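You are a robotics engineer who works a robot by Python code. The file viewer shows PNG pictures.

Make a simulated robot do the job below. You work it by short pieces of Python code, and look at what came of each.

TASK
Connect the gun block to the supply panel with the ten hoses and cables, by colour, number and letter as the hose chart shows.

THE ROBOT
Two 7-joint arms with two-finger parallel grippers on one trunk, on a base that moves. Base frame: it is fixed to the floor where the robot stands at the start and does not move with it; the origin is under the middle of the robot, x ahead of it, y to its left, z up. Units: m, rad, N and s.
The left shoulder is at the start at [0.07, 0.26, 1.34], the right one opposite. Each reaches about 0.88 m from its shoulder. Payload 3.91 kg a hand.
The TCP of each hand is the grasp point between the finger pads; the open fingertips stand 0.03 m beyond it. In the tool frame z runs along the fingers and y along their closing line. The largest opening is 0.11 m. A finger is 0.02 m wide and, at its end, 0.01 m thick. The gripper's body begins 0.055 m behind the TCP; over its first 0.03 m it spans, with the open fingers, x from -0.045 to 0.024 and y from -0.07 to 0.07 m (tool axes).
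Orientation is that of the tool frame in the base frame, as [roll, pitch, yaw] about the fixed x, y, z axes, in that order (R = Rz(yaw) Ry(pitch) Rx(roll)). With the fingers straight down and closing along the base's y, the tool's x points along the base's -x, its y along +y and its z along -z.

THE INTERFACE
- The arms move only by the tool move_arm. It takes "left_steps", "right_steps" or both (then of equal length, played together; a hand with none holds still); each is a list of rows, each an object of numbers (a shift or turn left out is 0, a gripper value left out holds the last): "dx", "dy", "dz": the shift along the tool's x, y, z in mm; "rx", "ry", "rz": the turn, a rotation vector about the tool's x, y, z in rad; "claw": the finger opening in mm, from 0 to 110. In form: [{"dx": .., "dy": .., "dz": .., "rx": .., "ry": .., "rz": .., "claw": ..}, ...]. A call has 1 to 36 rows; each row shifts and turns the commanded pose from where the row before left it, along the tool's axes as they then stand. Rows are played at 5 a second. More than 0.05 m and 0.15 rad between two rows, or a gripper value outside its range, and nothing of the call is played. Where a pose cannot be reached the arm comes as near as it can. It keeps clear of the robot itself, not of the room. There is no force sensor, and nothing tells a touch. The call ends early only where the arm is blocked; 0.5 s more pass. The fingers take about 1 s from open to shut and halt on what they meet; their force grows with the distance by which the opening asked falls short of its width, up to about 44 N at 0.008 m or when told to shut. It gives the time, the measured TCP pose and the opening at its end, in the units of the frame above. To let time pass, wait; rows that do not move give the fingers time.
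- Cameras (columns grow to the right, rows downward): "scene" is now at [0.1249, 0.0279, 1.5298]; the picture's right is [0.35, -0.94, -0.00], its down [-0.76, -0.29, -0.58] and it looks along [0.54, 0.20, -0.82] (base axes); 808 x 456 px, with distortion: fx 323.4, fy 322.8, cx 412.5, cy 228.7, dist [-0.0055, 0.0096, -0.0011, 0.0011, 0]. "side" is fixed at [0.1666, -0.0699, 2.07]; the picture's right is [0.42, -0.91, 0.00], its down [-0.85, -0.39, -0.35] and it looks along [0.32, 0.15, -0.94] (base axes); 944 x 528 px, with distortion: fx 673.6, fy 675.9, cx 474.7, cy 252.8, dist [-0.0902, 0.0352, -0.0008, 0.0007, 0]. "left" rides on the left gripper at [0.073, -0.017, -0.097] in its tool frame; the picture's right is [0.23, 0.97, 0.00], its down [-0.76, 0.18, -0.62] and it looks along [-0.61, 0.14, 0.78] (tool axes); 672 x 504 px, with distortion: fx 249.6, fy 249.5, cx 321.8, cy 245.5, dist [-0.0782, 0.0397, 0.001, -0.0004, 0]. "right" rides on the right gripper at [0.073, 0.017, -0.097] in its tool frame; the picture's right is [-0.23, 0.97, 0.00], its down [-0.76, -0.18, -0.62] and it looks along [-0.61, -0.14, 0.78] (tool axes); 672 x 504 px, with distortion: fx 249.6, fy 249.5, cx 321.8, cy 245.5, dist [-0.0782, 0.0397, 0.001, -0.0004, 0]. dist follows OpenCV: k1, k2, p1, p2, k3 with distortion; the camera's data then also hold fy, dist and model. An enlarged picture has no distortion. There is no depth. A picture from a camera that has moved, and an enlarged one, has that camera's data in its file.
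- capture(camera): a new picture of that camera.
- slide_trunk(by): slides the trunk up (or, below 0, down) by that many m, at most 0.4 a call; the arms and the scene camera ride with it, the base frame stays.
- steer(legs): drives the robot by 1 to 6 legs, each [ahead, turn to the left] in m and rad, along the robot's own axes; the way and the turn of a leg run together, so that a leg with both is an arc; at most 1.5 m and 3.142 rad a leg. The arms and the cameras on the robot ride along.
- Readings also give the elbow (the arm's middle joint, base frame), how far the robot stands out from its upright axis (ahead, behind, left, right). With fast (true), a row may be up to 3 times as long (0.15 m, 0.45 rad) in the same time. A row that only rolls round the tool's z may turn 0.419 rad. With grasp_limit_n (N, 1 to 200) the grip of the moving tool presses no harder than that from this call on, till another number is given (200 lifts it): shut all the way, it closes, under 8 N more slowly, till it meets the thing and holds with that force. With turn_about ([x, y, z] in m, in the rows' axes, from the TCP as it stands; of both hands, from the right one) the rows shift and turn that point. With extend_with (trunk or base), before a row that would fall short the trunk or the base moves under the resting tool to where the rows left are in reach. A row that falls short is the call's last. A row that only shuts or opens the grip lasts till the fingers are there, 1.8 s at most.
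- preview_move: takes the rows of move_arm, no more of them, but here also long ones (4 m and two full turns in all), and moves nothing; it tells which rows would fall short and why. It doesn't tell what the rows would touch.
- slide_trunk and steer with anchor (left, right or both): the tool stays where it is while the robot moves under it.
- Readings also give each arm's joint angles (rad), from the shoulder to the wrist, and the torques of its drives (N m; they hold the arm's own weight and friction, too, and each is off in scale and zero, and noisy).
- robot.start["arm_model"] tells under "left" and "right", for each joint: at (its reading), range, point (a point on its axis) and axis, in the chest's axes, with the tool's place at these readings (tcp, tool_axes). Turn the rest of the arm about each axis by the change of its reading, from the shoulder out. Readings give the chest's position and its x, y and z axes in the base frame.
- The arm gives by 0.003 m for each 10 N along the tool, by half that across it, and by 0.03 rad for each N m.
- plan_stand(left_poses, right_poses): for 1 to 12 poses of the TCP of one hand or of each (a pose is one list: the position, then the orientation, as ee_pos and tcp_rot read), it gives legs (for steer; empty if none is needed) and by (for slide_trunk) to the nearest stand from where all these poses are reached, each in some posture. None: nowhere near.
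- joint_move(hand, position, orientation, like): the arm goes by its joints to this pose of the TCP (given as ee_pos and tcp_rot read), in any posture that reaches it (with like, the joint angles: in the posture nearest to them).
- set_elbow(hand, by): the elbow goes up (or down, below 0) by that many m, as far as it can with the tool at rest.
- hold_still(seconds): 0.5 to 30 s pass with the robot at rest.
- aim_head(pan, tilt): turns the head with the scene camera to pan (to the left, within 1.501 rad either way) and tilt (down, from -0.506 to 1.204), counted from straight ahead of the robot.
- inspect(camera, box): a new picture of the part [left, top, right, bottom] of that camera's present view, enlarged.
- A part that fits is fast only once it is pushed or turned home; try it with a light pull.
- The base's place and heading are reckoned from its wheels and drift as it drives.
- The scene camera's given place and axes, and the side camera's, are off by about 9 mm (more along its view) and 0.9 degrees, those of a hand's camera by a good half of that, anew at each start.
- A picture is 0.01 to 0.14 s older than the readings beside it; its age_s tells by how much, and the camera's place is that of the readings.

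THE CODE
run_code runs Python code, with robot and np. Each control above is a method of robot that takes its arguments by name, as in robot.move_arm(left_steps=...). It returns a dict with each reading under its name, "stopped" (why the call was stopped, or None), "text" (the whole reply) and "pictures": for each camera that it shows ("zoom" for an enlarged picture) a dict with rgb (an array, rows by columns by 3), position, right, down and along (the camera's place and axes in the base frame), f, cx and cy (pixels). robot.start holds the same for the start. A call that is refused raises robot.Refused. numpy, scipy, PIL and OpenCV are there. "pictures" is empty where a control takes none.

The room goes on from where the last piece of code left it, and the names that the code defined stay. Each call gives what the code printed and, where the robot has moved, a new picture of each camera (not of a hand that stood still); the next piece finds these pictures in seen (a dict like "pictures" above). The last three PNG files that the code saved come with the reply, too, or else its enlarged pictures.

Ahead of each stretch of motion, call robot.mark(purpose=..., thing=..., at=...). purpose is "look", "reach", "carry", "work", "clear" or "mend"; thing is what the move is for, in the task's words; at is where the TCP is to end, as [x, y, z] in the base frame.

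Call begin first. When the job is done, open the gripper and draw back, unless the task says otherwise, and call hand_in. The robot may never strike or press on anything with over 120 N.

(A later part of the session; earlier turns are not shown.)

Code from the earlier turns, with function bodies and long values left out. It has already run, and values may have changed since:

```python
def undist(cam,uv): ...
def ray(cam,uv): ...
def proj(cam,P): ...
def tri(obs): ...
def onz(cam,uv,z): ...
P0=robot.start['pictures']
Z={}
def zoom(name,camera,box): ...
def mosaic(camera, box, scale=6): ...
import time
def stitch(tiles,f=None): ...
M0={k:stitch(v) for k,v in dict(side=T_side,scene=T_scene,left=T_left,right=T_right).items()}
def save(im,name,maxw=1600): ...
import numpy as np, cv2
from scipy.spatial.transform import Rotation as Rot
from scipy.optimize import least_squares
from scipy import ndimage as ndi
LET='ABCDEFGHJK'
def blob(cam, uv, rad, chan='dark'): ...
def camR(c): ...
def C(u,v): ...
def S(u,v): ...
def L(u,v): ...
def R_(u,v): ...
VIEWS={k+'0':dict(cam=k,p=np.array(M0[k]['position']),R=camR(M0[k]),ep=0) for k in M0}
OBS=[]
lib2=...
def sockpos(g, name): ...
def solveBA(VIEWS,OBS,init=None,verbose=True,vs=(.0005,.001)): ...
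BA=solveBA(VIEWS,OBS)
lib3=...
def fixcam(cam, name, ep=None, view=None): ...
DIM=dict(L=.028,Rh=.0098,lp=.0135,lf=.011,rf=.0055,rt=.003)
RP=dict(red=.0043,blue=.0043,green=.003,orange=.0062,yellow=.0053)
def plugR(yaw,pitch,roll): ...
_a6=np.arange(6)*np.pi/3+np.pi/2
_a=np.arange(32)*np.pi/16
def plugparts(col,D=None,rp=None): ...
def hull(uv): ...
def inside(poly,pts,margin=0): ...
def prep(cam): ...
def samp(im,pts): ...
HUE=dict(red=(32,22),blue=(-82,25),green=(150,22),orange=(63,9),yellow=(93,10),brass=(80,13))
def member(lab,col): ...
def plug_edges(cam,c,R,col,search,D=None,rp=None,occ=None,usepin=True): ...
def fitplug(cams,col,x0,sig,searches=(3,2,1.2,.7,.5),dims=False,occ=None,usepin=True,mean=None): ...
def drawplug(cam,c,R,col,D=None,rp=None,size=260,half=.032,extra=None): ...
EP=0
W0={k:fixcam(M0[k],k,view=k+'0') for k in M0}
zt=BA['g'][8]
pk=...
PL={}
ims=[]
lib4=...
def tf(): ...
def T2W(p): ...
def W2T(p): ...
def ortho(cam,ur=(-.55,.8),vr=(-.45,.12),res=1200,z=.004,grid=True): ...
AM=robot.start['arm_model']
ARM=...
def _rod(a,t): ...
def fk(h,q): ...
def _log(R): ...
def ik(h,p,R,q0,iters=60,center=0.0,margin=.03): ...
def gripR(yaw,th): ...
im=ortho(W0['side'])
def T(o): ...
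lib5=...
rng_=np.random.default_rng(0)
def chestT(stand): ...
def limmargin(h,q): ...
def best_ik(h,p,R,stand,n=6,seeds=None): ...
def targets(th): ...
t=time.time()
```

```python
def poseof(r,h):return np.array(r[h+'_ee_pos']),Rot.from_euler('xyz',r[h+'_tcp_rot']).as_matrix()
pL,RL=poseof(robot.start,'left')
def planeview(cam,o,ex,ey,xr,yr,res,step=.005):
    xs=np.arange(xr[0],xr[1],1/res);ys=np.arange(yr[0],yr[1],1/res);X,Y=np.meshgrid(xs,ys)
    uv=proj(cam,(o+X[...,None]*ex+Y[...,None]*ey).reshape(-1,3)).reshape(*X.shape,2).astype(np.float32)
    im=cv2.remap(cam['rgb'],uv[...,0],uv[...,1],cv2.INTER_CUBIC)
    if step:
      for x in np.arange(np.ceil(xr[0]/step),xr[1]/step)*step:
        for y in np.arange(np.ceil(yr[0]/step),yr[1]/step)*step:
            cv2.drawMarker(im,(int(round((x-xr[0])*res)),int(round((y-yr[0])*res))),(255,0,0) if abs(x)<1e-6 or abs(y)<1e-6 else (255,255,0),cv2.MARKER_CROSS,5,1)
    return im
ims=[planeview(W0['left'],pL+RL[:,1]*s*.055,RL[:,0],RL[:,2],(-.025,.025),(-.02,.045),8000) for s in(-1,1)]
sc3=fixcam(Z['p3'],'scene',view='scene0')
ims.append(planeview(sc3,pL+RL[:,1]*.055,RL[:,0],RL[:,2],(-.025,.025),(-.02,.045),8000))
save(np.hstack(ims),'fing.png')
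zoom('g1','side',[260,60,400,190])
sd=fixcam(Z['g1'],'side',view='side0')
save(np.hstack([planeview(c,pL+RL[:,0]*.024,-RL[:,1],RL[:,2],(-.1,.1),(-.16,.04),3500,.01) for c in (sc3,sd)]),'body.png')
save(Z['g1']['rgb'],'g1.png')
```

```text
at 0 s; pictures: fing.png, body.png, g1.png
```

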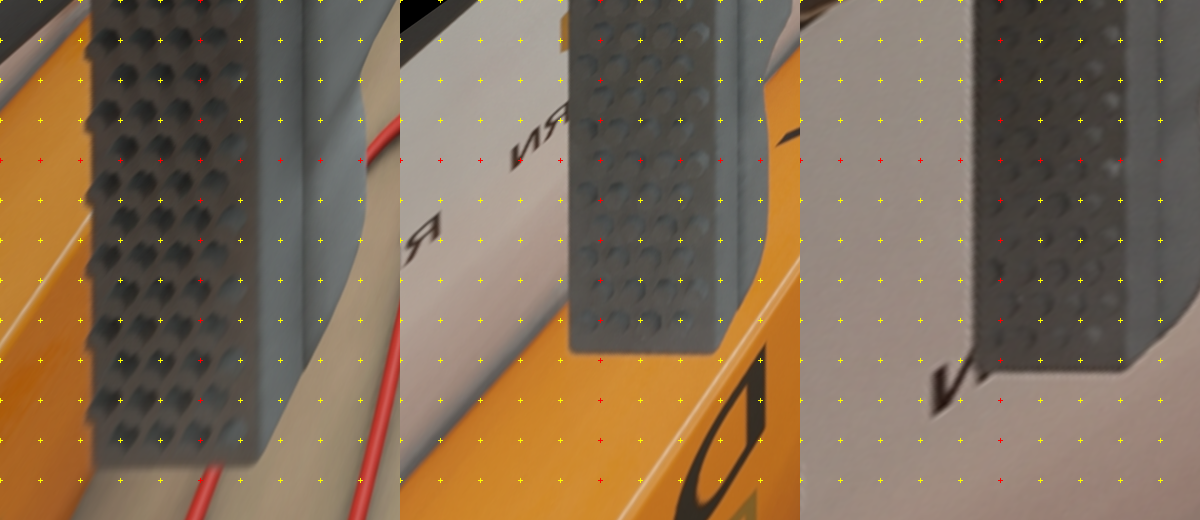

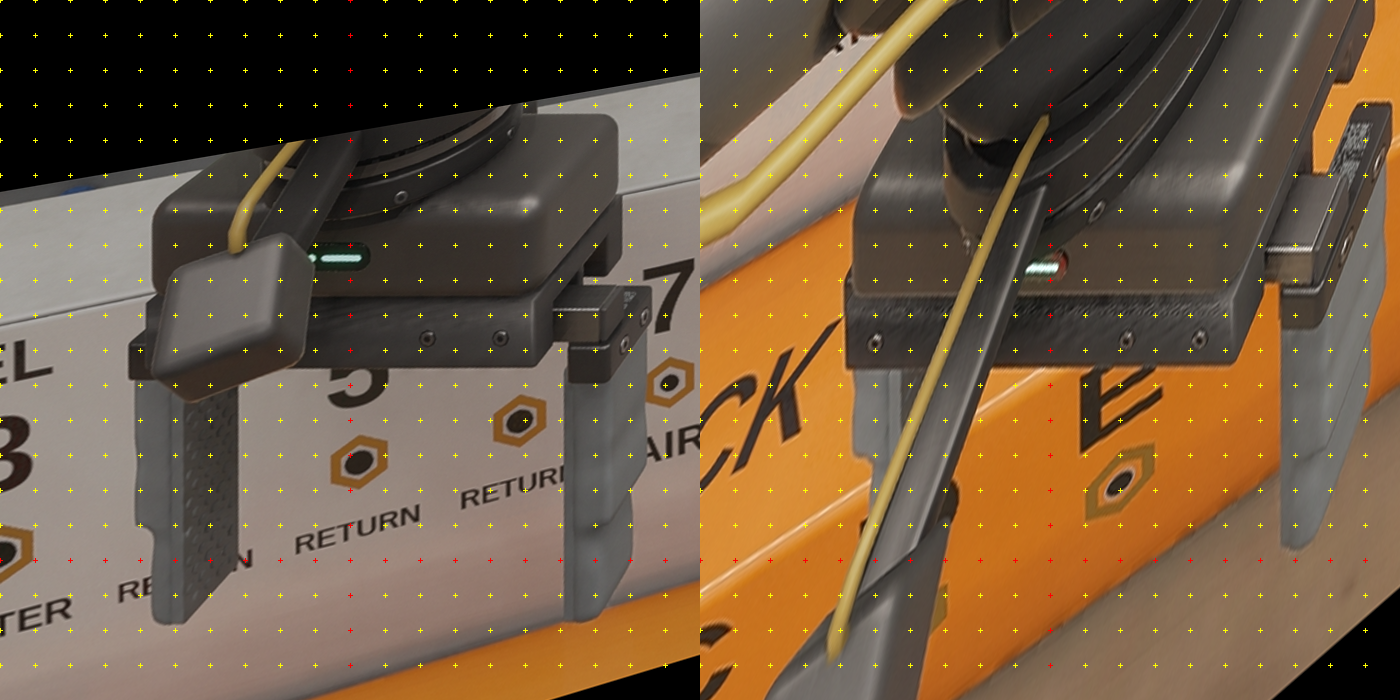

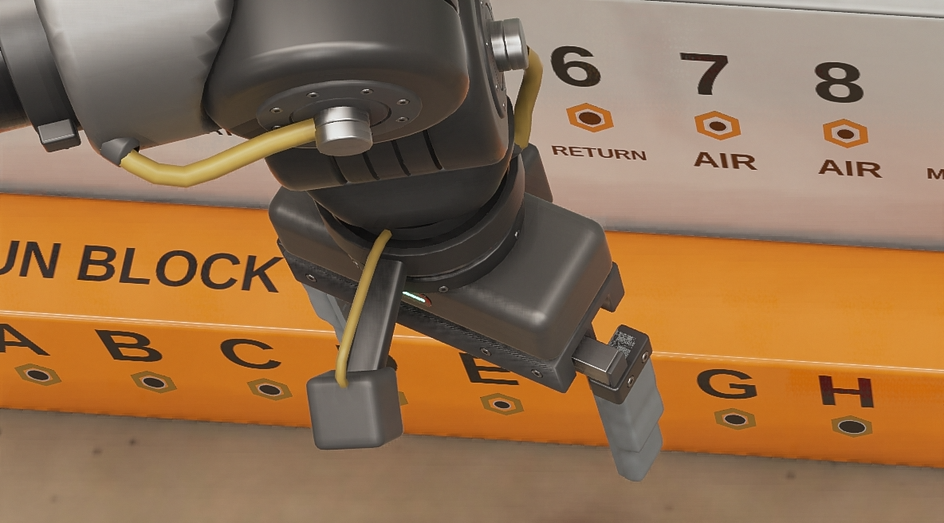

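```python
def unplane(cam,o,ex,ey,xr,yr,res,px):
    P=o+(xr[0]+px[0]/res)*ex+(yr[0]+px[1]/res)*ey;uv=proj(cam,P)[0];return ((uv[0]-cam['cx'])/cam['f'],(uv[1]-cam['cy'])/cam['f'])
ims=[]
pR,RR=poseof(robot.start,'right')
for h in('left','right'):
    for bx in ([165,150,277,234],[370,160,482,244]) if h=='left' else ([170,200,282,284],[390,160,502,244]):
        if h=='left' and bx[0]>300: bx=[370,195,482,279]
        z=robot.inspect(camera=h,box=bx)['pictures']['zoom'];Z[('tip',h,bx[0]>300)]=z;ims.append(z['rgb'])
save(np.vstack([np.hstack(ims[:2]),np.hstack(ims[2:])]),'tips.png')
print(ims[0].shape)
S0=(.1498,-.7447,-BA['g'][2],0)
def gripR2(yaw,th,back=False,roll=0):
    R=gripR(yaw,th)
    if back:R=R@np.diag([-1,-1,1])
    return Rot.from_rotvec(np.array([np.cos(yaw),np.sin(yaw),0])*roll).as_matrix()@R
def table(stand,h,th,back,keys,socks):
    o=[]
    for k in keys:
        R=gripR2(PL[k]['x'][3],th,back);b=best_ik(h,PL[k]['x'][:3]-R[:,2]*.022,R,stand,n=5);o.append('%s:%s'%(k,'--' if b is None else '%.2f'%b[0]))
    for s in socks:
        R=gripR2(BA['g'][2],th,back);b=best_ik(h,sockpos(BA['g'],s)-tf()[1][:,1]*.016-R[:,2]*.022,R,stand,n=5);o.append('%s:%s'%(s,'--' if b is None else '%.2f'%b[0]))
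    print(h,round(np.degrees(th)),'back' if back else 'fwd',' '.join(o))
for dz in(0,-.15):
    st=(*S0[:3],dz);print(st)
    for th in(25,35,45):
        table(st,'left',np.radians(th),False,['R1a','G1a','R2a','R2b','R3a','B1a','G2a','G2b','Ya','Yb','B2a','Oa'],['A','D','G','K','1','4','6','8','10'])
    table(st,'left',np.radians(25),True,['R1a','G1a','R2a','R2b','R3a','B1a','G2a','G2b','Ya','Yb','B2a','Oa'],['A','D','G','K','1','4','6','8','10'])
```

```text
(506, 672, 3)
(0.1498, -0.7447, np.float64(-0.36753856894486564), 0)
left 25 fwd R1a:0.80 G1a:0.59 R2a:0.19 R2b:0.16 R3a:0.22 B1a:0.20 G2a:0.56 G2b:0.45 Ya:-- Yb:-- B2a:-- Oa:-- A:0.61 D:0.61 G:0.56 K:0.49 1:0.33 4:0.39 6:0.21 8:0.40 10:0.40
left 35 fwd R1a:0.82 G1a:0.71 R2a:0.19 R2b:0.08 R3a:0.14 B1a:0.13 G2a:0.64 G2b:0.71 Ya:0.07 Yb:0.21 B2a:-- Oa:-- A:1.00 D:0.83 G:0.60 K:0.55 1:0.68 4:0.60 6:0.52 8:0.30 10:0.49
left 45 fwd R1a:0.84 G1a:0.75 R2a:0.22 R2b:0.11 R3a:-- B1a:0.06 G2a:0.69 G2b:0.61 Ya:0.33 Yb:0.37 B2a:-- Oa:-- A:1.03 D:0.88 G:0.85 K:0.62 1:0.78 4:0.62 6:0.35 8:0.60 10:0.59
left 25 back R1a:0.63 G1a:0.50 R2a:0.21 R2b:0.18 R3a:-- B1a:-- G2a:0.56 G2b:0.48 Ya:-- Yb:-- B2a:-- Oa:-- A:0.65 D:0.56 G:0.54 K:0.50 1:0.34 4:0.27 6:0.28 8:0.40 10:0.42
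(0.1498, -0.7447, np.float64(-0.36753856894486564), -0.15)
left 25 fwd R1a:0.58 G1a:0.50 R2a:0.13 R2b:0.13 R3a:0.16 B1a:-- G2a:0.47 G2b:0.45 Ya:0.20 Yb:0.23 B2a:-- Oa:-- A:0.31 D:0.31 G:0.27 K:0.19 1:0.45 4:0.34 6:0.24 8:0.28 10:0.21
left 35 fwd R1a:0.51 G1a:0.39 R2a:-- R2b:0.03 R3a:0.06 B1a:0.18 G2a:0.44 G2b:0.46 Ya:0.42 Yb:0.40 B2a:0.06 Oa:-- A:0.57 D:0.40 G:0.28 K:0.35 1:0.48 4:0.27 6:0.26 8:0.24 10:0.23
left 45 fwd R1a:0.51 G1a:0.36 R2a:-- R2b:-- R3a:0.03 B1a:-- G2a:0.67 G2b:0.61 Ya:0.55 Yb:0.53 B2a:0.26 Oa:-- A:0.77 D:0.56 G:0.33 K:0.12 1:0.46 4:0.25 6:0.34 8:0.29 10:0.38
left 25 back R1a:0.56 G1a:0.45 R2a:0.03 R2b:0.11 R3a:-- B1a:0.13 G2a:0.45 G2b:0.44 Ya:0.20 Yb:0.21 B2a:-- Oa:-- A:0.29 D:0.22 G:-- K:0.11 1:0.23 4:0.19 6:0.20 8:0.07 10:0.27
at 0 s; pictures: tips.png
```

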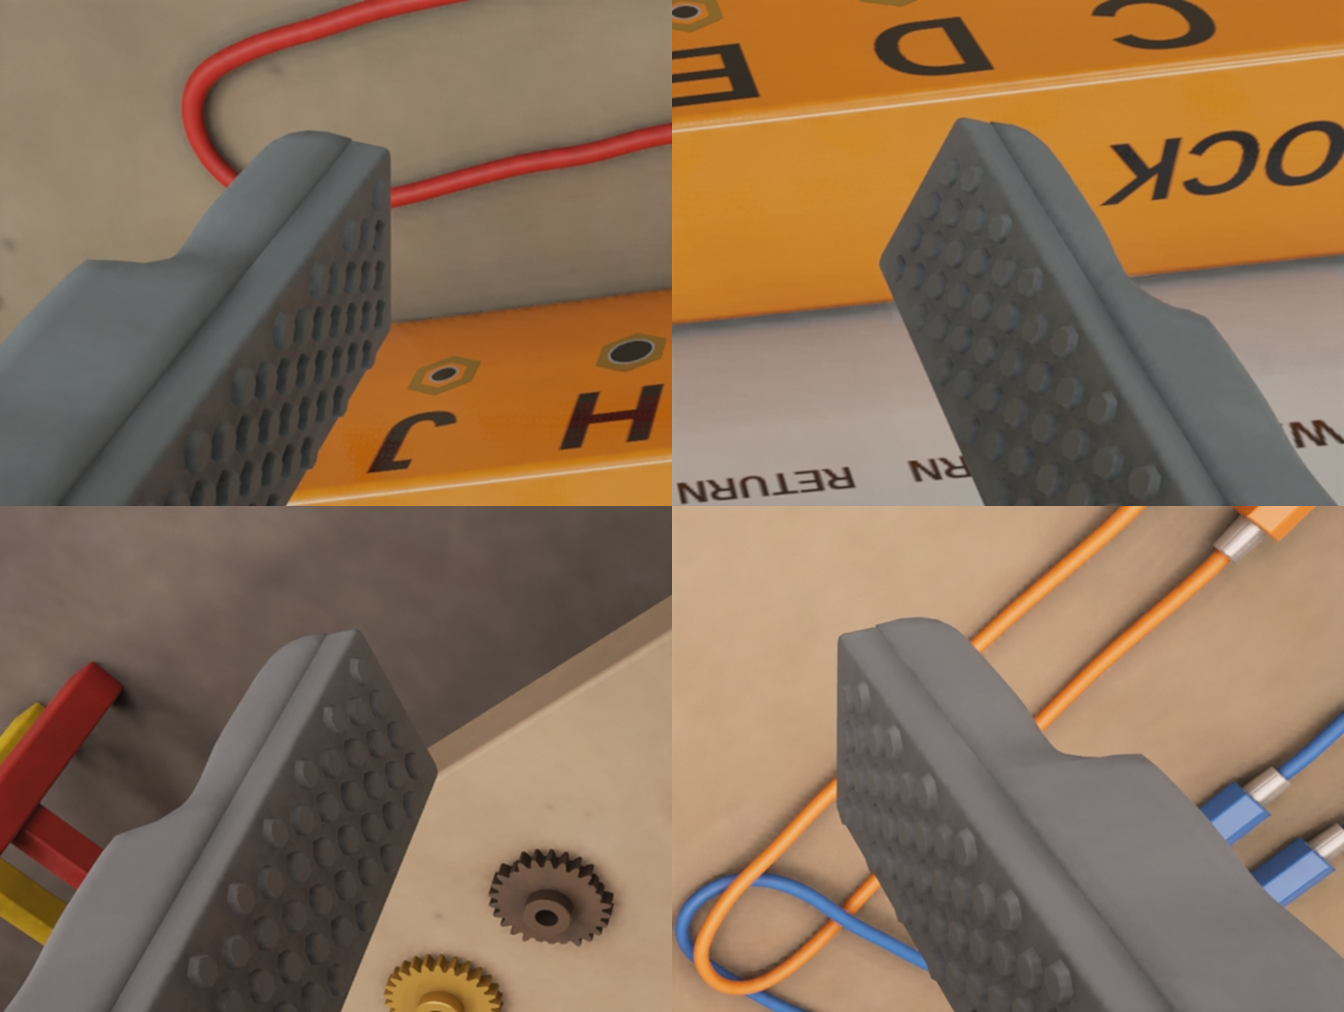

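```python
lib6=r'''
def rect(cam,o,ex,ey,half,res):
    s=np.arange(-int(half*res),int(half*res)+1)/res;X,Y=np.meshgrid(s,s)
    P=(o+X[...,None]*ex+Y[...,None]*ey).reshape(-1,3)
    if ((P-cam['position'])@cam['along']).min()<.03:return None
    uv=proj(cam,P).reshape(*X.shape,2).astype(np.float32);H,W=cam['rgb'].shape[:2]
    if uv[...,0].min()<0 or uv[...,1].min()<0 or uv[...,0].max()>W-1 or uv[...,1].max()>H-1:return None
    sc=np.sqrt(abs(np.cross(np.r_[uv[0,-1]-uv[0,0],0],np.r_[uv[-1,0]-uv[0,0],0])[2]))/len(s)
    src=cam['rgb']
    if sc>1.4:
        x0,y0=np.maximum(uv.reshape(-1,2).min(0).astype(int)-8,0);x1,y1=uv.reshape(-1,2).max(0).astype(int)+9
        src=cv2.GaussianBlur(src[y0:y1,x0:x1],(0,0),sc*.35);uv=uv-np.array([x0,y0],np.float32)
    return cv2.remap(src,uv[...,0],uv[...,1],cv2.INTER_CUBIC)
def subpk(a,i,j):
    def f(l,c,r):
        d=l-2*c+r;return 0 if abs(d)<1e-12 else float(np.clip(.5*(l-r)/d,-1,1))
    return i+f(a[i-1,j],a[i,j],a[i+1,j]),j+f(a[i,j-1],a[i,j],a[i,j+1])
def dog(im,res):
    g=np.log(im.astype(np.float32).mean(2)+1);return cv2.GaussianBlur(g,(0,0),.0035*res)-cv2.GaussianBlur(g,(0,0),.0013*res)
def tableness(im):
    lab=cv2.cvtColor(im.astype(np.float32)/255,cv2.COLOR_RGB2Lab);h=np.degrees(np.arctan2(lab[...,2],lab[...,1]));ch=np.hypot(lab[...,1],lab[...,2])
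    return (ch>5)&(ch<31)&(h>42)&(h<100)&(lab[...,0]>12)
def findspk(cam,xy,tol):
    res=3000;o=np.array([*xy,BA['g'][8]]);im=rect(cam,o,np.array([1.,0,0]),np.array([0,1.,0]),tol+.008,res)
    if im is None or tableness(cv2.GaussianBlur(im,(0,0),1)).mean()<.995:return None
    d=dog(im,res);n=d.shape[0]//2;r=int(tol*res);w=d[n-r:n+r+1,n-r:n+r+1];i,j=np.unravel_index(w.argmax(),w.shape)
    if min(i,j)==0 or max(i,j)==2*r or w[i,j]<.035:return None
    val=w[i,j];i,j=subpk(d,i+n-r,j+n-r);return o+np.array([(j-n)/res,(i-n)/res,0]),val
def findsock(cam,name,tol,dbg=None):
    res=4000;o=sockpos(BA['g'],name);Rt=tf()[1];ex,ey=Rt[:,0],-Rt[:,2]
    v=cam['position']-o;cs=-v@Rt[:,1]/np.linalg.norm(v)
    if cs<.17:return None
    im=rect(cam,o,ex,ey,tol+.0125,res)
    if im is None:return None
    lab=cv2.cvtColor(im.astype(np.float32)/255,cv2.COLOR_RGB2Lab);lab=cv2.GaussianBlur(lab,(0,0),1)
    n=lab.shape[0]//2;r=int(tol*res);k=int(.0115*res);Y,X=np.mgrid[-k:k+1,-k:k+1];rr=np.hypot(X,Y)/res;m=rr<.0115
    Lc=lab[...,0];hr=dict(zip('ABCDEFGHJK',[4.4,4.4,4.4,4.4,3,4.4,4.4,5.4,3,5.6]));hr.update(zip(map(str,range(1,11)),[4.4]*6+[3,3,5.6,5.4]))
    t=np.where(rr<hr[name]*1e-3,-1.,0);t2=((rr>hr[name]*1e-3)&(rr<hr[name]*1e-3+.003))*1.;t=t/abs(t.sum())+t2/t2.sum()
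    c=cv2.filter2D(Lc,-1,t.astype(np.float32));w=c[n-r:n+r+1,n-r:n+r+1];i,j=np.unravel_index(w.argmax(),w.shape)
    if min(i,j)==0 or max(i,j)==2*r or w[i,j]<7:return None
    i0,j0=i+n-r,j+n-r;q=3;S_=np.zeros((2*q+1,2*q+1))
    for a in range(-q,q+1):
        for b in range(-q,q+1):
            p=lab[i0+a-k:i0+a+k+1,j0+b-k:j0+b+k+1]
            if p.shape[:2]!=m.shape:return None
            pm=p[m]-p[m].mean(0);S_[a+q,b+q]=(pm*pm[::-1]).sum()/(pm*pm).sum()
    a,b=np.unravel_index(S_.argmax(),S_.shape)
    if min(a,b)==0 or max(a,b)==2*q or S_[a,b]<.85:return None
    val=S_[a,b];a,b=subpk(S_,a,b)
    if dbg is not None:dbg.append((name,im,(j0+b-q,i0+a-q)))
    return o+ex*(j0+b-q-n)/res+ey*(i0+a-q-n)/res,val
def addview(key,name,cams,pose=None,tol=.004,ep=None,guess=None,tols=None):
    # cams: raw zoom pictures taken from one camera pose
    ep=EP if ep is None else ep
    c0=cams[0];p,R=pose if pose is not None else (np.array(c0['position']),camR(c0))
    VIEWS[key]=dict(cam=name,p=p,R=R,ep=0 if name=='side' else ep)
    OBS[:]=[o for o in OBS if o[0]!=key];got={}
    for c in cams:
        c=dict(c);c.update(position=p,right=R[:,0],down=R[:,1],along=R[:,2]);w=fixcam(c,name,ep,view=key)
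        if guess is not None:w.update(position=guess[0],right=guess[1][:,0],down=guess[1][:,1],along=guess[1][:,2])
        Rw=camR(w)
        def put(fid,P,smm,spx):
            q=(P-w['position'])@Rw
            s=np.hypot(smm/q[2],spx/c['f'])
            if fid not in got or s<got[fid][4]:got[fid]=(key,fid,q[0]/q[2],q[1]/q[2],s)
        for s in list(LET)+[str(i) for i in range(1,11)]:
            f=findsock(w,s,tols or tol)
            if f is not None:put('s_'+s,f[0],.00005,.3)
        for k,xy in SPK.items():
            f=findspk(w,BA.get(k,xy),tol)
            if f is not None:put(k,f[0],.00015,.5)
    OBS.extend(got.values());return sorted(got)
NM={}
for h,s in(('left',-1),('right',1)):
    t=np.array([.073,s*.017,-.097]);al=np.array([-.6069,-s*.1424,.7819]);al/=np.linalg.norm(al);rt=np.cross([0,0,-1.],al);rt/=np.linalg.norm(rt)
    if rt[1]<0:rt=-rt
    NM[h]=(t,np.stack([rt,np.cross(al,rt),al],1))
'''
exec(lib6)
print(NM)
# catalogue of table marks from the side mosaic
res=3000;im=ortho(W0['side'],(-.39,.8),(-.395,.05),res,z=0,grid=False);d=dog(im,res);ok=cv2.erode(tableness(cv2.GaussianBlur(im,(0,0),1)).astype(np.uint8),np.ones((45,45),np.uint8))>0
mx=(d==ndi.maximum_filter(d,37))&(d>.04)&ok
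SPK={}
for i,j in zip(*np.where(mx)):SPK['k%d'%(len(SPK)+100)]=T2W([-.39+j/res,.05-i/res,0])[:2]
print(len(SPK))
o2=ortho(W0['side'])
for k,xy in SPK.items():
    t=W2T([*xy,0]);cv2.circle(o2,(int((t[0]+.55)*1200),int((.12-t[1])*1200)),7,(255,255,255),1)
save(o2,'spk.png',1300)
for k in M0:print(k,len(addview(k+'0',k,[M0[k]],tol=.003)))
# extend BA with tool-fixed features
TOBS=[]
for h,side,pts in [('left',False,[(390,149),(390,335)]),('left',True,[(288,117),(207,264)]),('right',False,[(359,123),(438,266)]),('right',True,[(166,129),(166,314)])]:
    z=Z[('tip',h,side)]
    for sx,(u,v) in zip((1,-1),pts):TOBS.append((h,sx,1 if side else -1,.11,(u-z['cx'])/z['f'],(v-z['cy'])/z['f'],1.5/z['f']))
lib2=lib2.replace("    x0=np.array(x0)\n","    add('tip',[.01,0,.03],[.0004,.0005,.0004])\n    x0=np.array(x0)\n")
lib2=lib2.replace("        return np.concatenate([r]+[(x[idx[k]]-m)/s for k,m,s in pri])",
"""        tr=[];tp=x[idx['tip']]
        for h,sx,sy,w,a,b,s in TOBS:
            m=x[idx[('m',h)]];t,Rm=NM[h];q=(np.array([sx*tp[0],sy*(w/2+tp[1]),tp[2]])-t-Rm@m[:3])@(Rm@Rot.from_rotvec(m[3:]).as_matrix());tr+=[(q[0]/q[2]-a)/s,(q[1]/q[2]-b)/s]
        return np.concatenate([r]+[(x[idx[k]]-m)/s for k,m,s in pri]+[tr])""")
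lib2=lib2.replace("for _,_,s in pri);Sp","for _,_,s in pri)+2*len(TOBS);Sp").replace("    from scipy.optimize._numdiff","    for o in TOBS:\n        for c in list(idx['tip'])+list(idx[('m',o[0])]):Sp[j,c]=1;Sp[j+1,c]=1\n        j+=2\n    from scipy.optimize._numdiff")
lib2=lib2.replace("        for k in idx:\n            if k[0] in('m','e')","        print('tip',(out['tip']*1e3).round(2),sol.fun[-2*len(TOBS):].round(1))\n        for k in idx:\n            if k[0] in('m','e')")
exec(lib2)
t=time.time();BA=solveBA(VIEWS,OBS,init=BA);print(time.time()-t)
for o,r in zip(OBS,BA['r']):
    if np.abs(r).max()>2.5:print(o[:2],r.round(1))
```

```text
{'left': (array([ 0.073, -0.017, -0.097]), array([[ 0.22843129, -0.76123688, -0.6069082 ],
       [ 0.97356004,  0.17861284,  0.14240192],
       [ 0.        , -0.62339062,  0.78191056]])), 'right': (array([ 0.073,  0.017, -0.097]), array([[-0.22843129, -0.76123688, -0.6069082 ],
       [ 0.97356004, -0.17861284, -0.14240192],
       [ 0.        , -0.62339062,  0.78191056]]))}
54
side 58
scene 61
left 42
right 18
rms 0.16 g [ 0.6424  0.4038  0.3636  0.058   0.8888  1.037   0.0702 -0.      0.8468] [0.0009 0.0007 0.0009 0.0001 0.0013 0.0012 0.0002 0.0001 0.0013]
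tip [ 9.85  0.23 29.91] [ 0.1 -0.5  0.4 -1.2  0.3  0.1 -1.   1.8 -0.9 -0.3  1.2  1.9  0.4  1.2 -0.5 -2.7]
('m', 'scene') [-1.7  3.3  1.5 -0.1  3.7 14.4] [0.9 1.  1.2 1.4 1.2 1.2]
('m', 'side') [ 5.1  5.3  7.3 -1.3  6.  -1.1] [0.9 1.6 1.3 1.3 0.6 0.9]
('m', 'left') [-1.9  0.9  0.6 -0.2 -1.7  1.7] [0.2 0.4 1.1 1.4 1.1 0.9]
('m', 'right') [ 1.1 -3.4  0.1 -5.1 -7.9 -0.9] [0.2 0.3 1.1 1.4 1.3 1. ]
1.4876022338867188
at 0 s; pictures: spk.png
```

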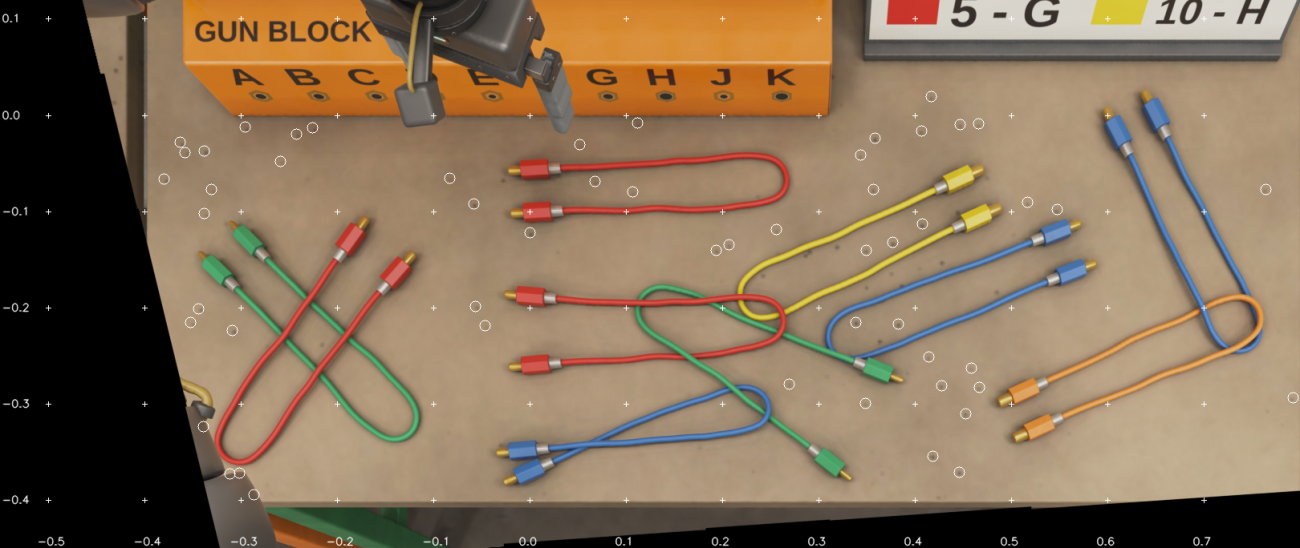

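```python
lib3=lib3.replace("out.append((k,S_[i][0],S_[i][1],S_[i][2],P[i,j[i]],ns[i],pxmm))",
"jj=j[i];lo_=max(0,jj-3);g_=gr[i,lo_:jj+4];jj=int(np.clip(lo_+g_.argmax(),1,len(ts)-2));dd=gr[i,jj-1]-2*gr[i,jj]+gr[i,jj+1];off=float(np.clip(.5*(gr[i,jj-1]-gr[i,jj+1])/dd,-1,1)) if dd<0 else 0\n                out.append((k,S_[i][0],S_[i][1],S_[i][2],P[i,jj]+.5*off*ns[i],ns[i],pxmm))")
_D,_R=dict(DIM),dict(RP);exec(lib3);DIM.update(_D);RP.update(_R)
W0={k:fixcam(M0[k],k,view=k+'0') for k in M0};zt=BA['g'][8]
dd=[]
for k,(col,a,b) in pk.items():
    pa=onz(W0['side'],S(*a)[1],zt+.0085);pb=onz(W0['side'],S(*b)[1],zt+.0085);d=pb-pa;c=(pa+pb)/2-d/np.linalg.norm(d)*.0015
    cams=[W0['side'],W0['scene']]
    for h in('left','right'):
        if k in {'left':['G1a','G1b','R1a','R1b','R2a','R2b','R3a','G2a','Ya','Yb'],'right':['G2a','G2b','Oa','Ob','Ya','Yb']}[h]:cams.append(W0[h])
    x,inf=fitplug(cams,col,[*c,np.arctan2(d[1],d[0]),0,0],[.005,.005,.004,.2,.2,.2],dims=True)
    PL[k]=dict(col=col,x=x[:6]);dd.append(x[6:])
    print(k,(W2T(x[:3])*1e3).round(1),np.degrees(x[3:6]-[BA['g'][2],0,0]).round(1),(x[6:]*1e3).round(2),inf['n'],round(inf['med'],2),round(inf['inl'],2))
print(np.median(dd,0))
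ims=[rect(W0['scene'],sockpos(BA['g'],s),tf()[1][:,0],-tf()[1][:,2],.014,9000) for s in ['2','5','8','9','10']]
ims2=[rect(W0['scene'],sockpos(BA['g'],s),tf()[1][:,0],-tf()[1][:,2],.014,9000) for s in ['F','G','J','K','H']]
save(np.vstack([np.hstack(ims),np.hstack(ims2)]),'holes.png')
lib7=r'''
from scipy.interpolate import CubicSpline
def rows_of(h,poses,claws=None,start=None):
    p,R=start or CMD[h];rows=[]
    for i,(p2,R2) in enumerate(poses):
        d=R.T@(p2-p)*1e3;r=Rot.from_matrix(R.T@R2).as_rotvec()
        row=dict(dx=float(d[0]),dy=float(d[1]),dz=float(d[2]),rx=float(r[0]),ry=float(r[1]),rz=float(r[2]))
        if claws is not None and claws[i] is not None:row['claw']=float(claws[i])
        rows.append(row);p,R=p2,R2
    return rows
def G(p,yaw,th,roll=0):return np.array([*p,yaw,th,roll],float)
def G2pose(g):return g[:3].copy(),gripR2(g[3],g[4],False,g[5])
def pose2G(p,R,near=None):
    # inverse of gripR2: R = Rz(yaw) Rx(roll) gripR(0,th)
    g=least_squares(lambda a:_log(gripR2(a[0],a[1],False,a[2]).T@R),[np.arctan2(R[1,1],R[0,1])+np.pi/2 if near is None else near,.5,0],xtol=1e-14,ftol=1e-14).x
    return np.r_[p,g]
def smoothpath(ws,vmax=.042,wmax=.135,rnd=.03,ease=(2.,3.),vend=None):
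    # ws: way points (x,y,z,yaw,tilt,roll); corners rounded, speed eased at both ends
    ws=np.array(ws,float);k=vmax/wmax
    def dist(a,b):return max(np.linalg.norm(a[:3]-b[:3]),k*np.linalg.norm(a[3:]-b[3:]))
    pts=[ws[0]]
    for i in range(1,len(ws)-1):
        d0,d1=dist(ws[i-1],ws[i]),dist(ws[i],ws[i+1]);r=rnd[i-1] if hasattr(rnd,'__len__') else rnd
        a=ws[i]+(ws[i-1]-ws[i])*min(.5 if i>1 else .8,r/max(d0,1e-9));b=ws[i]+(ws[i+1]-ws[i])*min(.5 if i<len(ws)-2 else .8,r/max(d1,1e-9))
        pts+=[(1-t)**2*a+2*t*(1-t)*ws[i]+t*t*b for t in np.linspace(0,1,9)]
    pts.append(ws[-1]);pts=np.array(pts)
    s=np.r_[0,np.cumsum([dist(pts[i],pts[i+1])+1e-9 for i in range(len(pts)-1)])];Ltot=s[-1]
    n=max(2,int(np.ceil(Ltot/vmax)))
    while True:
        t=np.arange(n)+.5;v=np.minimum(1,np.minimum(t/ease[0] if ease[0] else 1,(n-t)/ease[1] if ease[1] else 1))*np.ones(n)
        if Ltot/v.sum()*v.max()<=vmax:break
        n+=1
    si=np.cumsum(v)/v.sum()*Ltot
    return [np.array([np.interp(x,s,pts[:,j]) for j in range(6)]) for x in si]
def w2b(g):
    # world (epoch 0) way point -> present base frame
    if not EP or ('e',EP) not in BA:return g
    e=BA[('e',EP)];g=np.array(g,float);g[:3]=Rot.from_rotvec([0,0,-e[2]]).apply(g[:3]-[e[0],e[1],0]);g[3]-=e[2];return g
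def b2w(g):
    if not EP or ('e',EP) not in BA:return np.array(g,float)
    e=BA[('e',EP)];g=np.array(g,float);g[:3]=Rot.from_rotvec([0,0,e[2]]).apply(g[:3])+[e[0],e[1],0];g[3]+=e[2];return g
def cur(h):return b2w(CG[h])
LOG=[]
def play(h,gs,claws=None,preview=False,quiet=False,**kw):
    gs=[w2b(g) for g in gs];poses=[G2pose(g) for g in gs];rows=rows_of(h,poses,claws,G2pose(CG[h]))
    if preview:
        if len(rows)>36:
            ix=sorted(set(np.linspace(0,len(rows)-1,36).round().astype(int)));rows=rows_of(h,[poses[i] for i in ix],None,G2pose(CG[h]))
        r=robot.preview_move(**{h+'_steps':rows});print(len(gs),'rows;',r['text']);return r
    global LAST
    nch=int(np.ceil(len(rows)/36));cuts=np.linspace(0,len(rows),nch+1).round().astype(int)
    for a,b in zip(cuts[:-1],cuts[1:]):
        r=robot.move_arm(**{h+'_steps':rows[a:b]},**kw);LAST=r;CG[h]=gs[b-1].copy();LOG.append((h,CG[h].copy(),{k:v for k,v in r.items() if k!='pictures'}))
        p,R=poseof(r,h);pc,Rc=poses[b-1]
        if not quiet or r['stopped']:
            print(h,'t=%.1f'%r['clock'],'stopped',r['stopped'],'err(table mm)',((p-pc)@tf()[1]*1e3).round(1),'rot mrad',(_log(R@Rc.T)@tf()[1]*1e3).round(1),'grip %.1f'%(r[h+'_grip_width']*1e3),'q',np.round(r[h+'_joint angles'],2))
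        if r['stopped'] or np.linalg.norm(p-pc)>.02:
            print(r['text']);raise RuntimeError('move ended short')
    return r
def graspG(x,th,roll=0,clear=.002,back=.004,zt=None):
    # TCP way point for a plug at x=(c,yaw,..): low pad corner `clear` over the table, front pad corner `back` behind the plug's face
    zt=BA['g'][8] if zt is None else zt
    a=np.array([np.cos(x[3]),np.sin(x[3]),0]);fw=.03*np.sin(th)+.01*np.cos(th);dn=.03*np.cos(th)+.01*np.sin(th)
    hgt=dn+clear-(x[2]-zt);up=Rot.from_rotvec(a*roll).apply([0,0,1.])
    return G(x[:3]+a*(.014-back-fw)+up*hgt,x[3],th,roll)
def along(g,d):
    g=g.copy();g[:3]+=G2pose(g)[1][:,2]*d;return g
def shift(g,u=0,v=0,z=0,yaw=0,th=0):
    g=g.copy();g[:3]+=tf()[1]@np.array([u,v,z]);g[3]+=yaw;g[4]+=th;return g
def TG(u,v,z,yawdeg,thdeg,rolldeg=0):return G(T2W([u,v,z]),BA['g'][2]+np.radians(yawdeg),np.radians(thdeg),np.radians(rolldeg))
def showG(g):return (W2T(g[:3])*1e3).round(1),np.degrees(g[3:]-[BA['g'][2],0,0]).round(1)
def mark(purpose,thing,g):robot.mark(purpose=purpose,thing=thing,at=[float(x) for x in w2b(g)[:3]])
'''
exec(lib7)
CG={h:pose2G(ARM[h]['tcp']+[0,0,1.34],ARM[h]['R'],near=np.pi) for h in ARM}
print(CG)
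th=np.radians(42)
gG=graspG(PL['R1a']['x'],th);pre=along(gG,-.045);print(showG(cur('left')),showG(gG),showG(pre))
path=smoothpath([cur('left'),along(gG,-.12),pre],rnd=.05)
r=play('left',path,preview=True)
```

```text
G1a [-320.1 -163.1    8.2] [45.7  0.  -0.3] [27.74  9.48 14.69  3.  ] 450 0.04 0.87
G1b [-288.3 -132.3    8.3] [44.6 -0.3 -0. ] [27.75  9.45 14.75  2.98] 439 0.05 0.93
R1a [-183.5 -130.8    9.2] [-33.7  -3.5   1. ] [27.88  9.37 14.41  4.3 ] 551 0.03 0.96
R1b [-136.8 -165.5    9.2] [-39.6  -3.1  -0.1] [27.85  9.4  14.4   4.29] 555 0.03 0.95
R2a [  6.6 -57.7   8.4] [93.  -0.4 -0.4] [27.94  9.39 14.12  4.34] 485 0.03 0.94
R2b [   9.1 -101.8    8.3] [93.3  0.3 -0.1] [27.84  9.42 14.17  4.28] 492 0.04 0.98
R3a [   2.8 -189.3    8.9] [84.4 -2.2  1.4] [27.8   9.4  14.34  4.3 ] 480 0.04 0.96
R3b [   7.4 -259.6    8.1] [95.1  0.1  1.5] [27.84  9.38 14.31  4.28] 326 0.03 0.98
B1a [  -5.2 -348.4    8.8] [95.2 -0.   5.1] [27.87  9.44 14.32  4.29] 320 0.04 0.92
B1b [   0.8 -370.7   10.4] [115.6   6.5   0.4] [28.12  9.46 14.04  4.26] 357 0.03 0.96
G2a [ 360.1 -265.9    8.6] [-111.3   -1.7   -0.3] [27.9   9.44 14.47  2.96] 774 0.05 0.88
G2b [ 310.4 -361.     8.7] [-128.    -1.    -0.5] [28.02  9.42 14.4   3.01] 587 0.07 0.82
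Ya [442.5 -68.3   8.5] [-65.6   0.3   0.7] [27.89  9.45 14.52  5.3 ] 648 0.05 0.89
Yb [ 460.9 -108.3    8.4] [-65.6   0.2   0.7] [27.77  9.47 14.56  5.32] 629 0.05 0.91
B2a [ 542.8 -123.     8. ] [-68.9   0.   -0.7] [27.86  9.42 14.62  4.18] 308 0.03 0.96
B2b [ 558.7 -164.2    8.1] [-68.9   0.1  -0.3] [27.88  9.44 14.63  4.17] 309 0.03 0.97
B3a [607.6 -19.8   8.2] [27.6 -0.  -1.1] [27.83  9.45 14.58  4.15] 317 0.02 0.98
B3b [646.8  -1.8   8.2] [26.9 -0.  -1.3] [27.83  9.42 14.56  4.15] 319 0.02 0.97
Oa [ 509.9 -287.5    8.6] [114.6  -0.3   0.6] [27.95  9.41 14.64  5.49] 512 0.05 0.96
Ob [ 525.6 -324.4    8.6] [114.6  -0.5   0.4] [27.92  9.44 14.58  5.53] 518 0.04 0.95
[0.0278668  0.00942873 0.01449227 0.00427811]
{'left': array([0.5364    , 0.3248    , 1.1678    , 3.14199266, 0.00010002, 0.00009998]), 'right': array([ 0.3984    , -0.4802    ,  1.2407    ,  3.14159265, -0.0002    , -0.        ])}
(array([  36.2, -127.1,  321. ]), array([159.2,   0. ,   0. ])) (array([-193.2, -145.3,   31. ]), array([-33.7,  42. ,   0. ])) (array([-209.9, -170.4,   64.4]), array([-33.7,  42. ,   0. ]))
30 rows; every row is in reach
at 0 s; pictures: scene, side, holes.png
```

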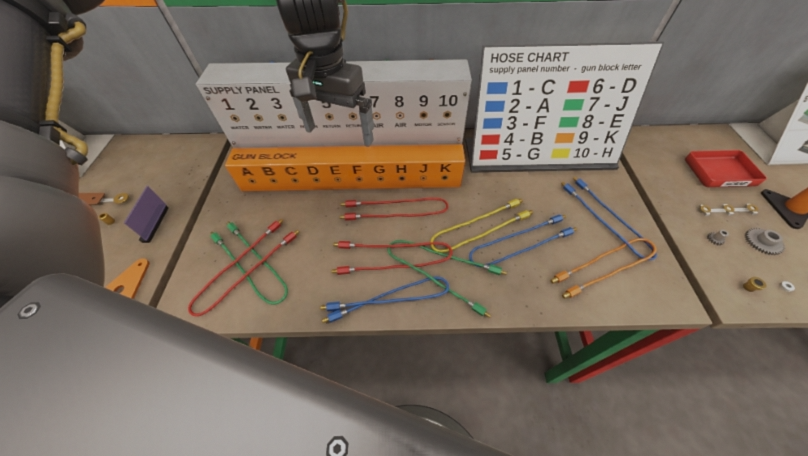

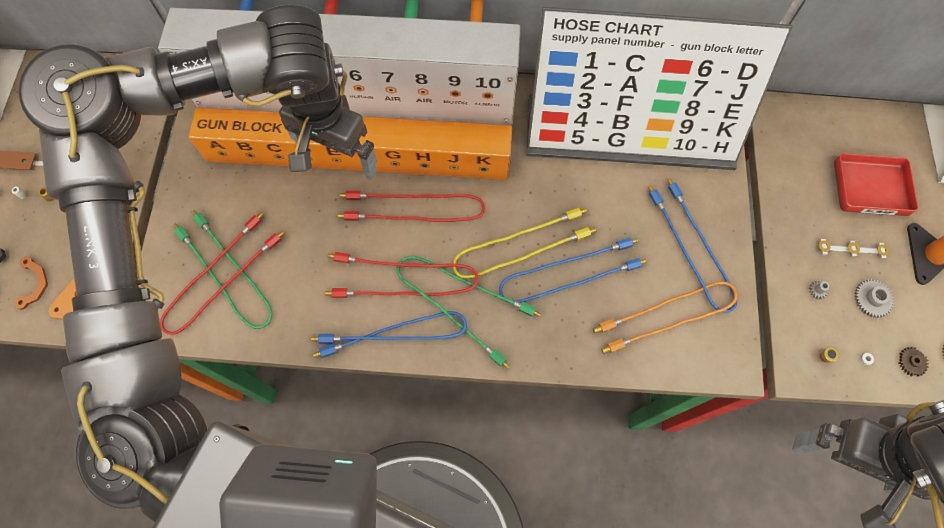

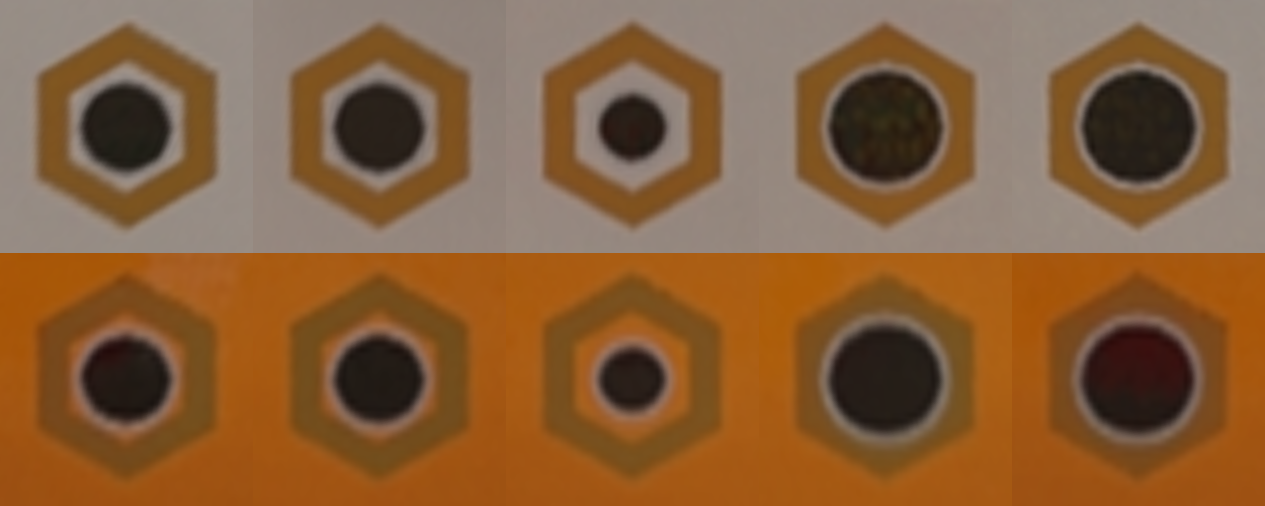

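```python
RP.update(red=.00425,blue=.00425,green=.003,yellow=.0054,orange=.0055);DIM.update(L=.0279,Rh=.00943,lp=.0145)
lib6=lib6.replace("[4.4,4.4,4.4,4.4,3,4.4,4.4,5.4,3,5.6]","[5,5,5,5,3.75,5,5,6.25,3.75,6.25]").replace("[4.4]*6+[3,3,5.6,5.4]","[5]*6+[3.75,3.75,6.25,6.25]");exec(lib6)
mark('reach','red hose plug',gG)
n=len(path);claws=list(np.interp(np.arange(n),[0,n*.6,n],[110,34,34]))
r=play('left',path,claws)
print(r['text'])
```

```text
left t=6.4 stopped None err(table mm) [ 0.9 -1.6 -1.2] rot mrad [ 2.3  1.7 -3.2] grip 33.7 q [ 1.32  1.49 -2.33  1.84  0.17 -0.18 -1.74]
clock: 6.4
left_ee_pos: [0.4073, 0.538, 0.91]
left_tcp_rot: [-3.138, -0.734, -0.231]
left_grip_width: 0.0337
left_joint angles: [1.318, 1.492, -2.33, 1.838, 0.171, -0.178, -1.745]
left_joint torques: [5.14, 4.1, 5.88, 3.54, 1.28, 0.19, 0.38]
left_elbow: [0.1147, 0.6362, 1.3039]
right_ee_pos: [0.3988, -0.4809, 1.2405]
right_tcp_rot: [-3.142, 0.0, 3.141]
right_grip_width: 0.1098
right_joint angles: [-0.309, 2.217, 0.321, 2.039, -1.218, 0.513, 2.339]
right_joint torques: [10.54, 13.82, 6.28, -2.3, 0.11, 0.06, -0.1]
right_elbow: [0.1726, -0.5558, 1.5529]
left joints allow a turn about the tool's z of: [1.222, -4.712]
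trunk travel left (down, up): [-0.85, 0.09]
robot x, y, heading: [0.0019, -0.0002, 0.003]
stands out: [0.452, 0.284, 0.701, 0.64]
chest position: [-0.0009, 0.0006, 1.3363]
chest axes: [[1.0, 0.0001, 0.0003], [-0.0001, 1.0, -0.0001], [-0.0003, 0.0001, 1.0]]
head pan, tilt: [0.358, 0.955]
at 6 s; pictures: scene, left, side
```

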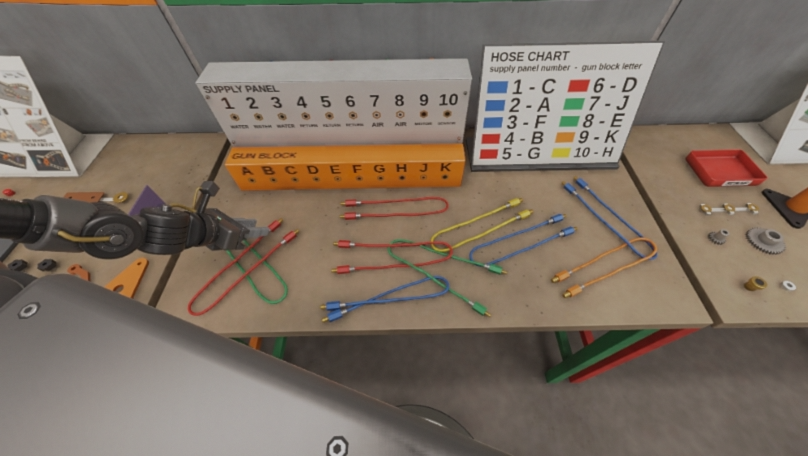

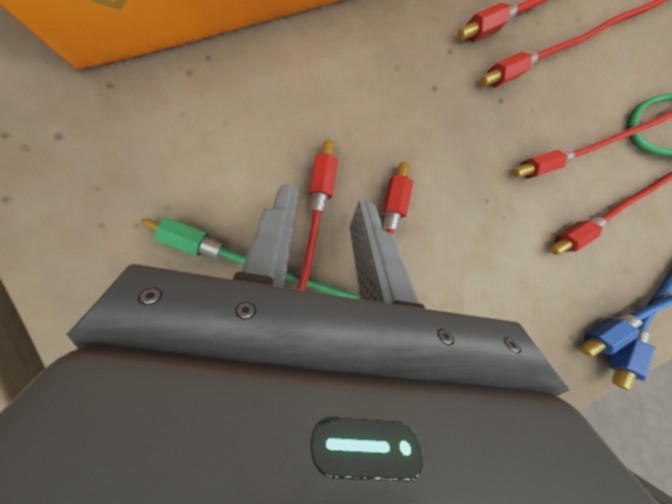

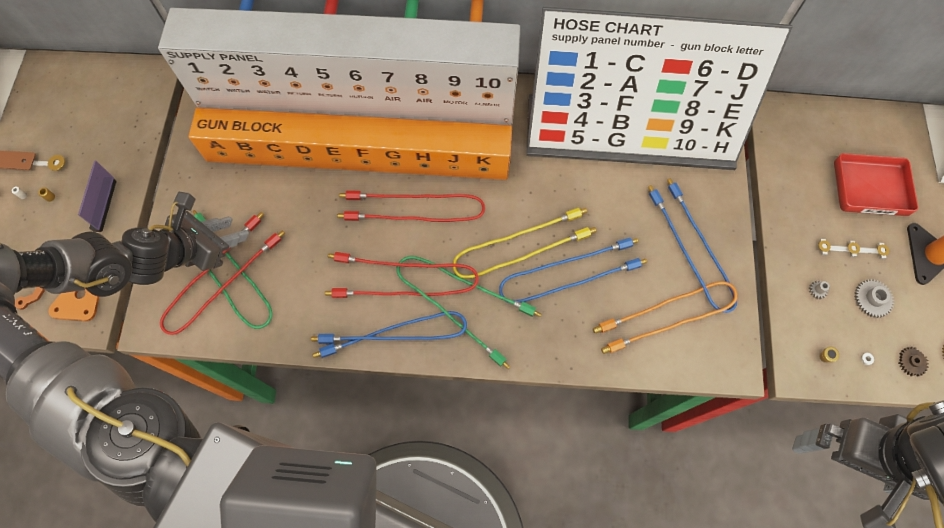

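```python
lib8=r'''
def handpose(h,r,cam=None,show=False):
    # mean of the independent readings of the TCP pose (present base frame)
    p,R=poseof(r,h);ps=[p];Rs=[R]
    if cam is not None:
        Rc=camR(cam)@NM[h][1].T;ps.append(np.array(cam['position'])-Rc@NM[h][0]);Rs.append(Rc)
    t,Rf,_,_=fk(h,np.array(r[h+'_joint angles']));Rch=Rot.from_matrix(np.array(r['chest axes']).T).as_matrix()
    pf=np.array(r['chest position'])+Rch@t;Rf=Rch@Rf
    pm=np.mean(ps,0);Rm=Rot.from_matrix(np.array(Rs)).mean().as_matrix()
    if show:
        pc,Rc=G2pose(CG[h])
        for nm,a,b in zip(['tcp','cam'][:len(ps)]+['fk'],ps+[pf],Rs+[Rf]):print('  ',nm,((a-pc)@tf()[1]*1e3).round(1),(_log(b@Rc.T)@tf()[1]*1e3).round(1))
    return pm,Rm
def nomcam(h,p,R):return p+R@NM[h][0],R@NM[h][1]
def zat(camera,uv,scale):
    W,H={'side':(944,528),'scene':(808,456),'left':(672,504),'right':(672,504)}[camera];w,hh=W/scale,H/scale
    x=int(np.clip(uv[0]-w/2,0,W-w));y=int(np.clip(uv[1]-hh/2,0,H-hh))
    return robot.inspect(camera=camera,box=[x,y,int(x+w),int(y+hh)])['pictures']['zoom']
def withpose(c,p,R):
    c=dict(c);c.pop('lab',None);c.update(position=p,right=R[:,0],down=R[:,1],along=R[:,2]);return c
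def tcp_of(h,pc,Rc):
    m=BA[('m',h)];Rt=Rc@(NM[h][1]@Rot.from_rotvec(m[3:]).as_matrix()).T;return pc-Rt@(NM[h][0]+NM[h][1]@m[:3]),Rt
def camtool(h,c):
    # picture with its camera given in the tool frame
    m=BA[('m',h)];return withpose(c,NM[h][0]+NM[h][1]@m[:3],NM[h][1]@Rot.from_rotvec(m[3:]).as_matrix())
'''
exec(lib8)
zs=[zat('left',uv,3) for uv in [(112,90),(300,90),(480,90),(100,230),(540,230)]]+[zat('left',(325,175),5)]
p,R=handpose('left',LAST,zs[0],True)
print(addview('L1','left',zs,nomcam('left',p,R)))
zz=[zat('side',uv,5) for uv in [(270,120),(420,125)]]
print(addview('side1','side',zz))
zc=[zat('scene',uv,5) for uv in [(290,150),(400,150)]]
print(addview('scene1','scene',zc))
BA=solveBA(VIEWS,OBS,init=BA)
print((BA[('v','L1')]*1e3).round(2))
for o,r in zip(OBS,BA['r']):
    if np.abs(r).max()>2.5:print(o[:2],r.round(1))
W0={k:fixcam(M0[k],k,view=k+'0') for k in M0}
cl=fixcam(zs[-1],'left',view='L1')
x,inf=fitplug([cl,W0['side'],W0['scene'],W0['left']],'red',PL['R1a']['x'],[.005,.005,.004,.2,.2,.2],dims=True)
print((W2T(x[:3])*1e3).round(1),np.degrees(x[3:6]-[BA['g'][2],0,0]).round(1),(x[6:]*1e3).round(2),inf['n'],inf['med'],inf['inl'])
x1,inf1=fitplug([cl],'red',x[:6],[.005,.005,.004,.2,.2,.2])
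print((W2T(x1[:3])*1e3).round(1),np.degrees(x1[3:6]-[BA['g'][2],0,0]).round(1),inf1['n'],inf1['med'],inf1['inl'],inf1['sd']*1e3)
PL['R1a']['x']=x[:6]
pt,Rt=tcp_of('left',*BA['pose']['L1']);print('true-cmd',((pt-cur('left')[:3])@tf()[1]*1e3).round(1))
save(drawplug(cl,*inf['un'][:2],'red',*inf['un'][2:],size=600),'fit.png')
```

```text
tcp [ 0.9 -1.6 -1.2] [ 2.3  1.7 -3.2]
   cam [-0.3 -1.2 -0.1] [ 3.7  1.1 -4.3]
   fk [ 0.7 -1.7 -0.4] [ 4.   0.9 -3.8]
['k104', 'k105', 'k107', 'k111', 'k112', 'k114', 'k115', 'k117', 'k120', 'k123', 'k125', 'k128', 'k133']
['s_10', 's_2', 's_3', 's_4', 's_5', 's_6', 's_7', 's_8', 's_9', 's_A', 's_B', 's_C', 's_D', 's_E', 's_F', 's_G', 's_H', 's_J', 's_K']
['s_1', 's_10', 's_2', 's_3', 's_4', 's_5', 's_6', 's_7', 's_8', 's_9', 's_A', 's_B', 's_C', 's_D', 's_E', 's_F', 's_G', 's_H', 's_J', 's_K']
rms 0.18 g [ 0.643   0.4036  0.3631  0.058   0.8888  1.037   0.0701 -0.      0.8468] [0.0005 0.0004 0.0008 0.     0.001  0.001  0.0002 0.0001 0.001 ]
tip [ 9.82  0.1  29.71] [ 0.1 -0.4  0.4 -1.2  0.4 -0.2 -0.8  1.6 -0.9 -0.2  1.2  1.9  0.3  1.1 -0.5 -2.8]
('m', 'scene') [-1.5  3.1  1.8  0.   3.9 14.8] [0.8 0.9 1.1 1.2 0.9 1. ]
('m', 'side') [ 5.4  5.4  7.8 -0.8  6.  -0.7] [0.8 1.3 1.2 1.1 0.5 0.7]
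('m', 'left') [-2.   0.9  0.8 -0.5 -1.7  2. ] [0.2 0.3 1.  1.1 0.9 0.8]
('m', 'right') [ 1.2 -3.3  0.3 -5.2 -8.2 -0.7] [0.2 0.3 1.  1.4 1.2 1. ]
[-0.11  0.42 -0.02 -0.35 -0.02  0.17]
[-183.3 -130.9    9.6] [-33.7  -3.6  -1.2] [27.82  9.36 14.46  4.3 ] 702 0.0391898744879024 0.9601139601139601
[-183.3 -131.     9.6] [-33.6  -2.7  -2.6] 155 0.03354370542025157 0.9032258064516129 [ 0.246786    0.13319674  0.70661915  2.18419449 11.87036438  9.71871703]
true-cmd [ 0.  -1.8 -0.7]
at 6 s; pictures: fit.png
```

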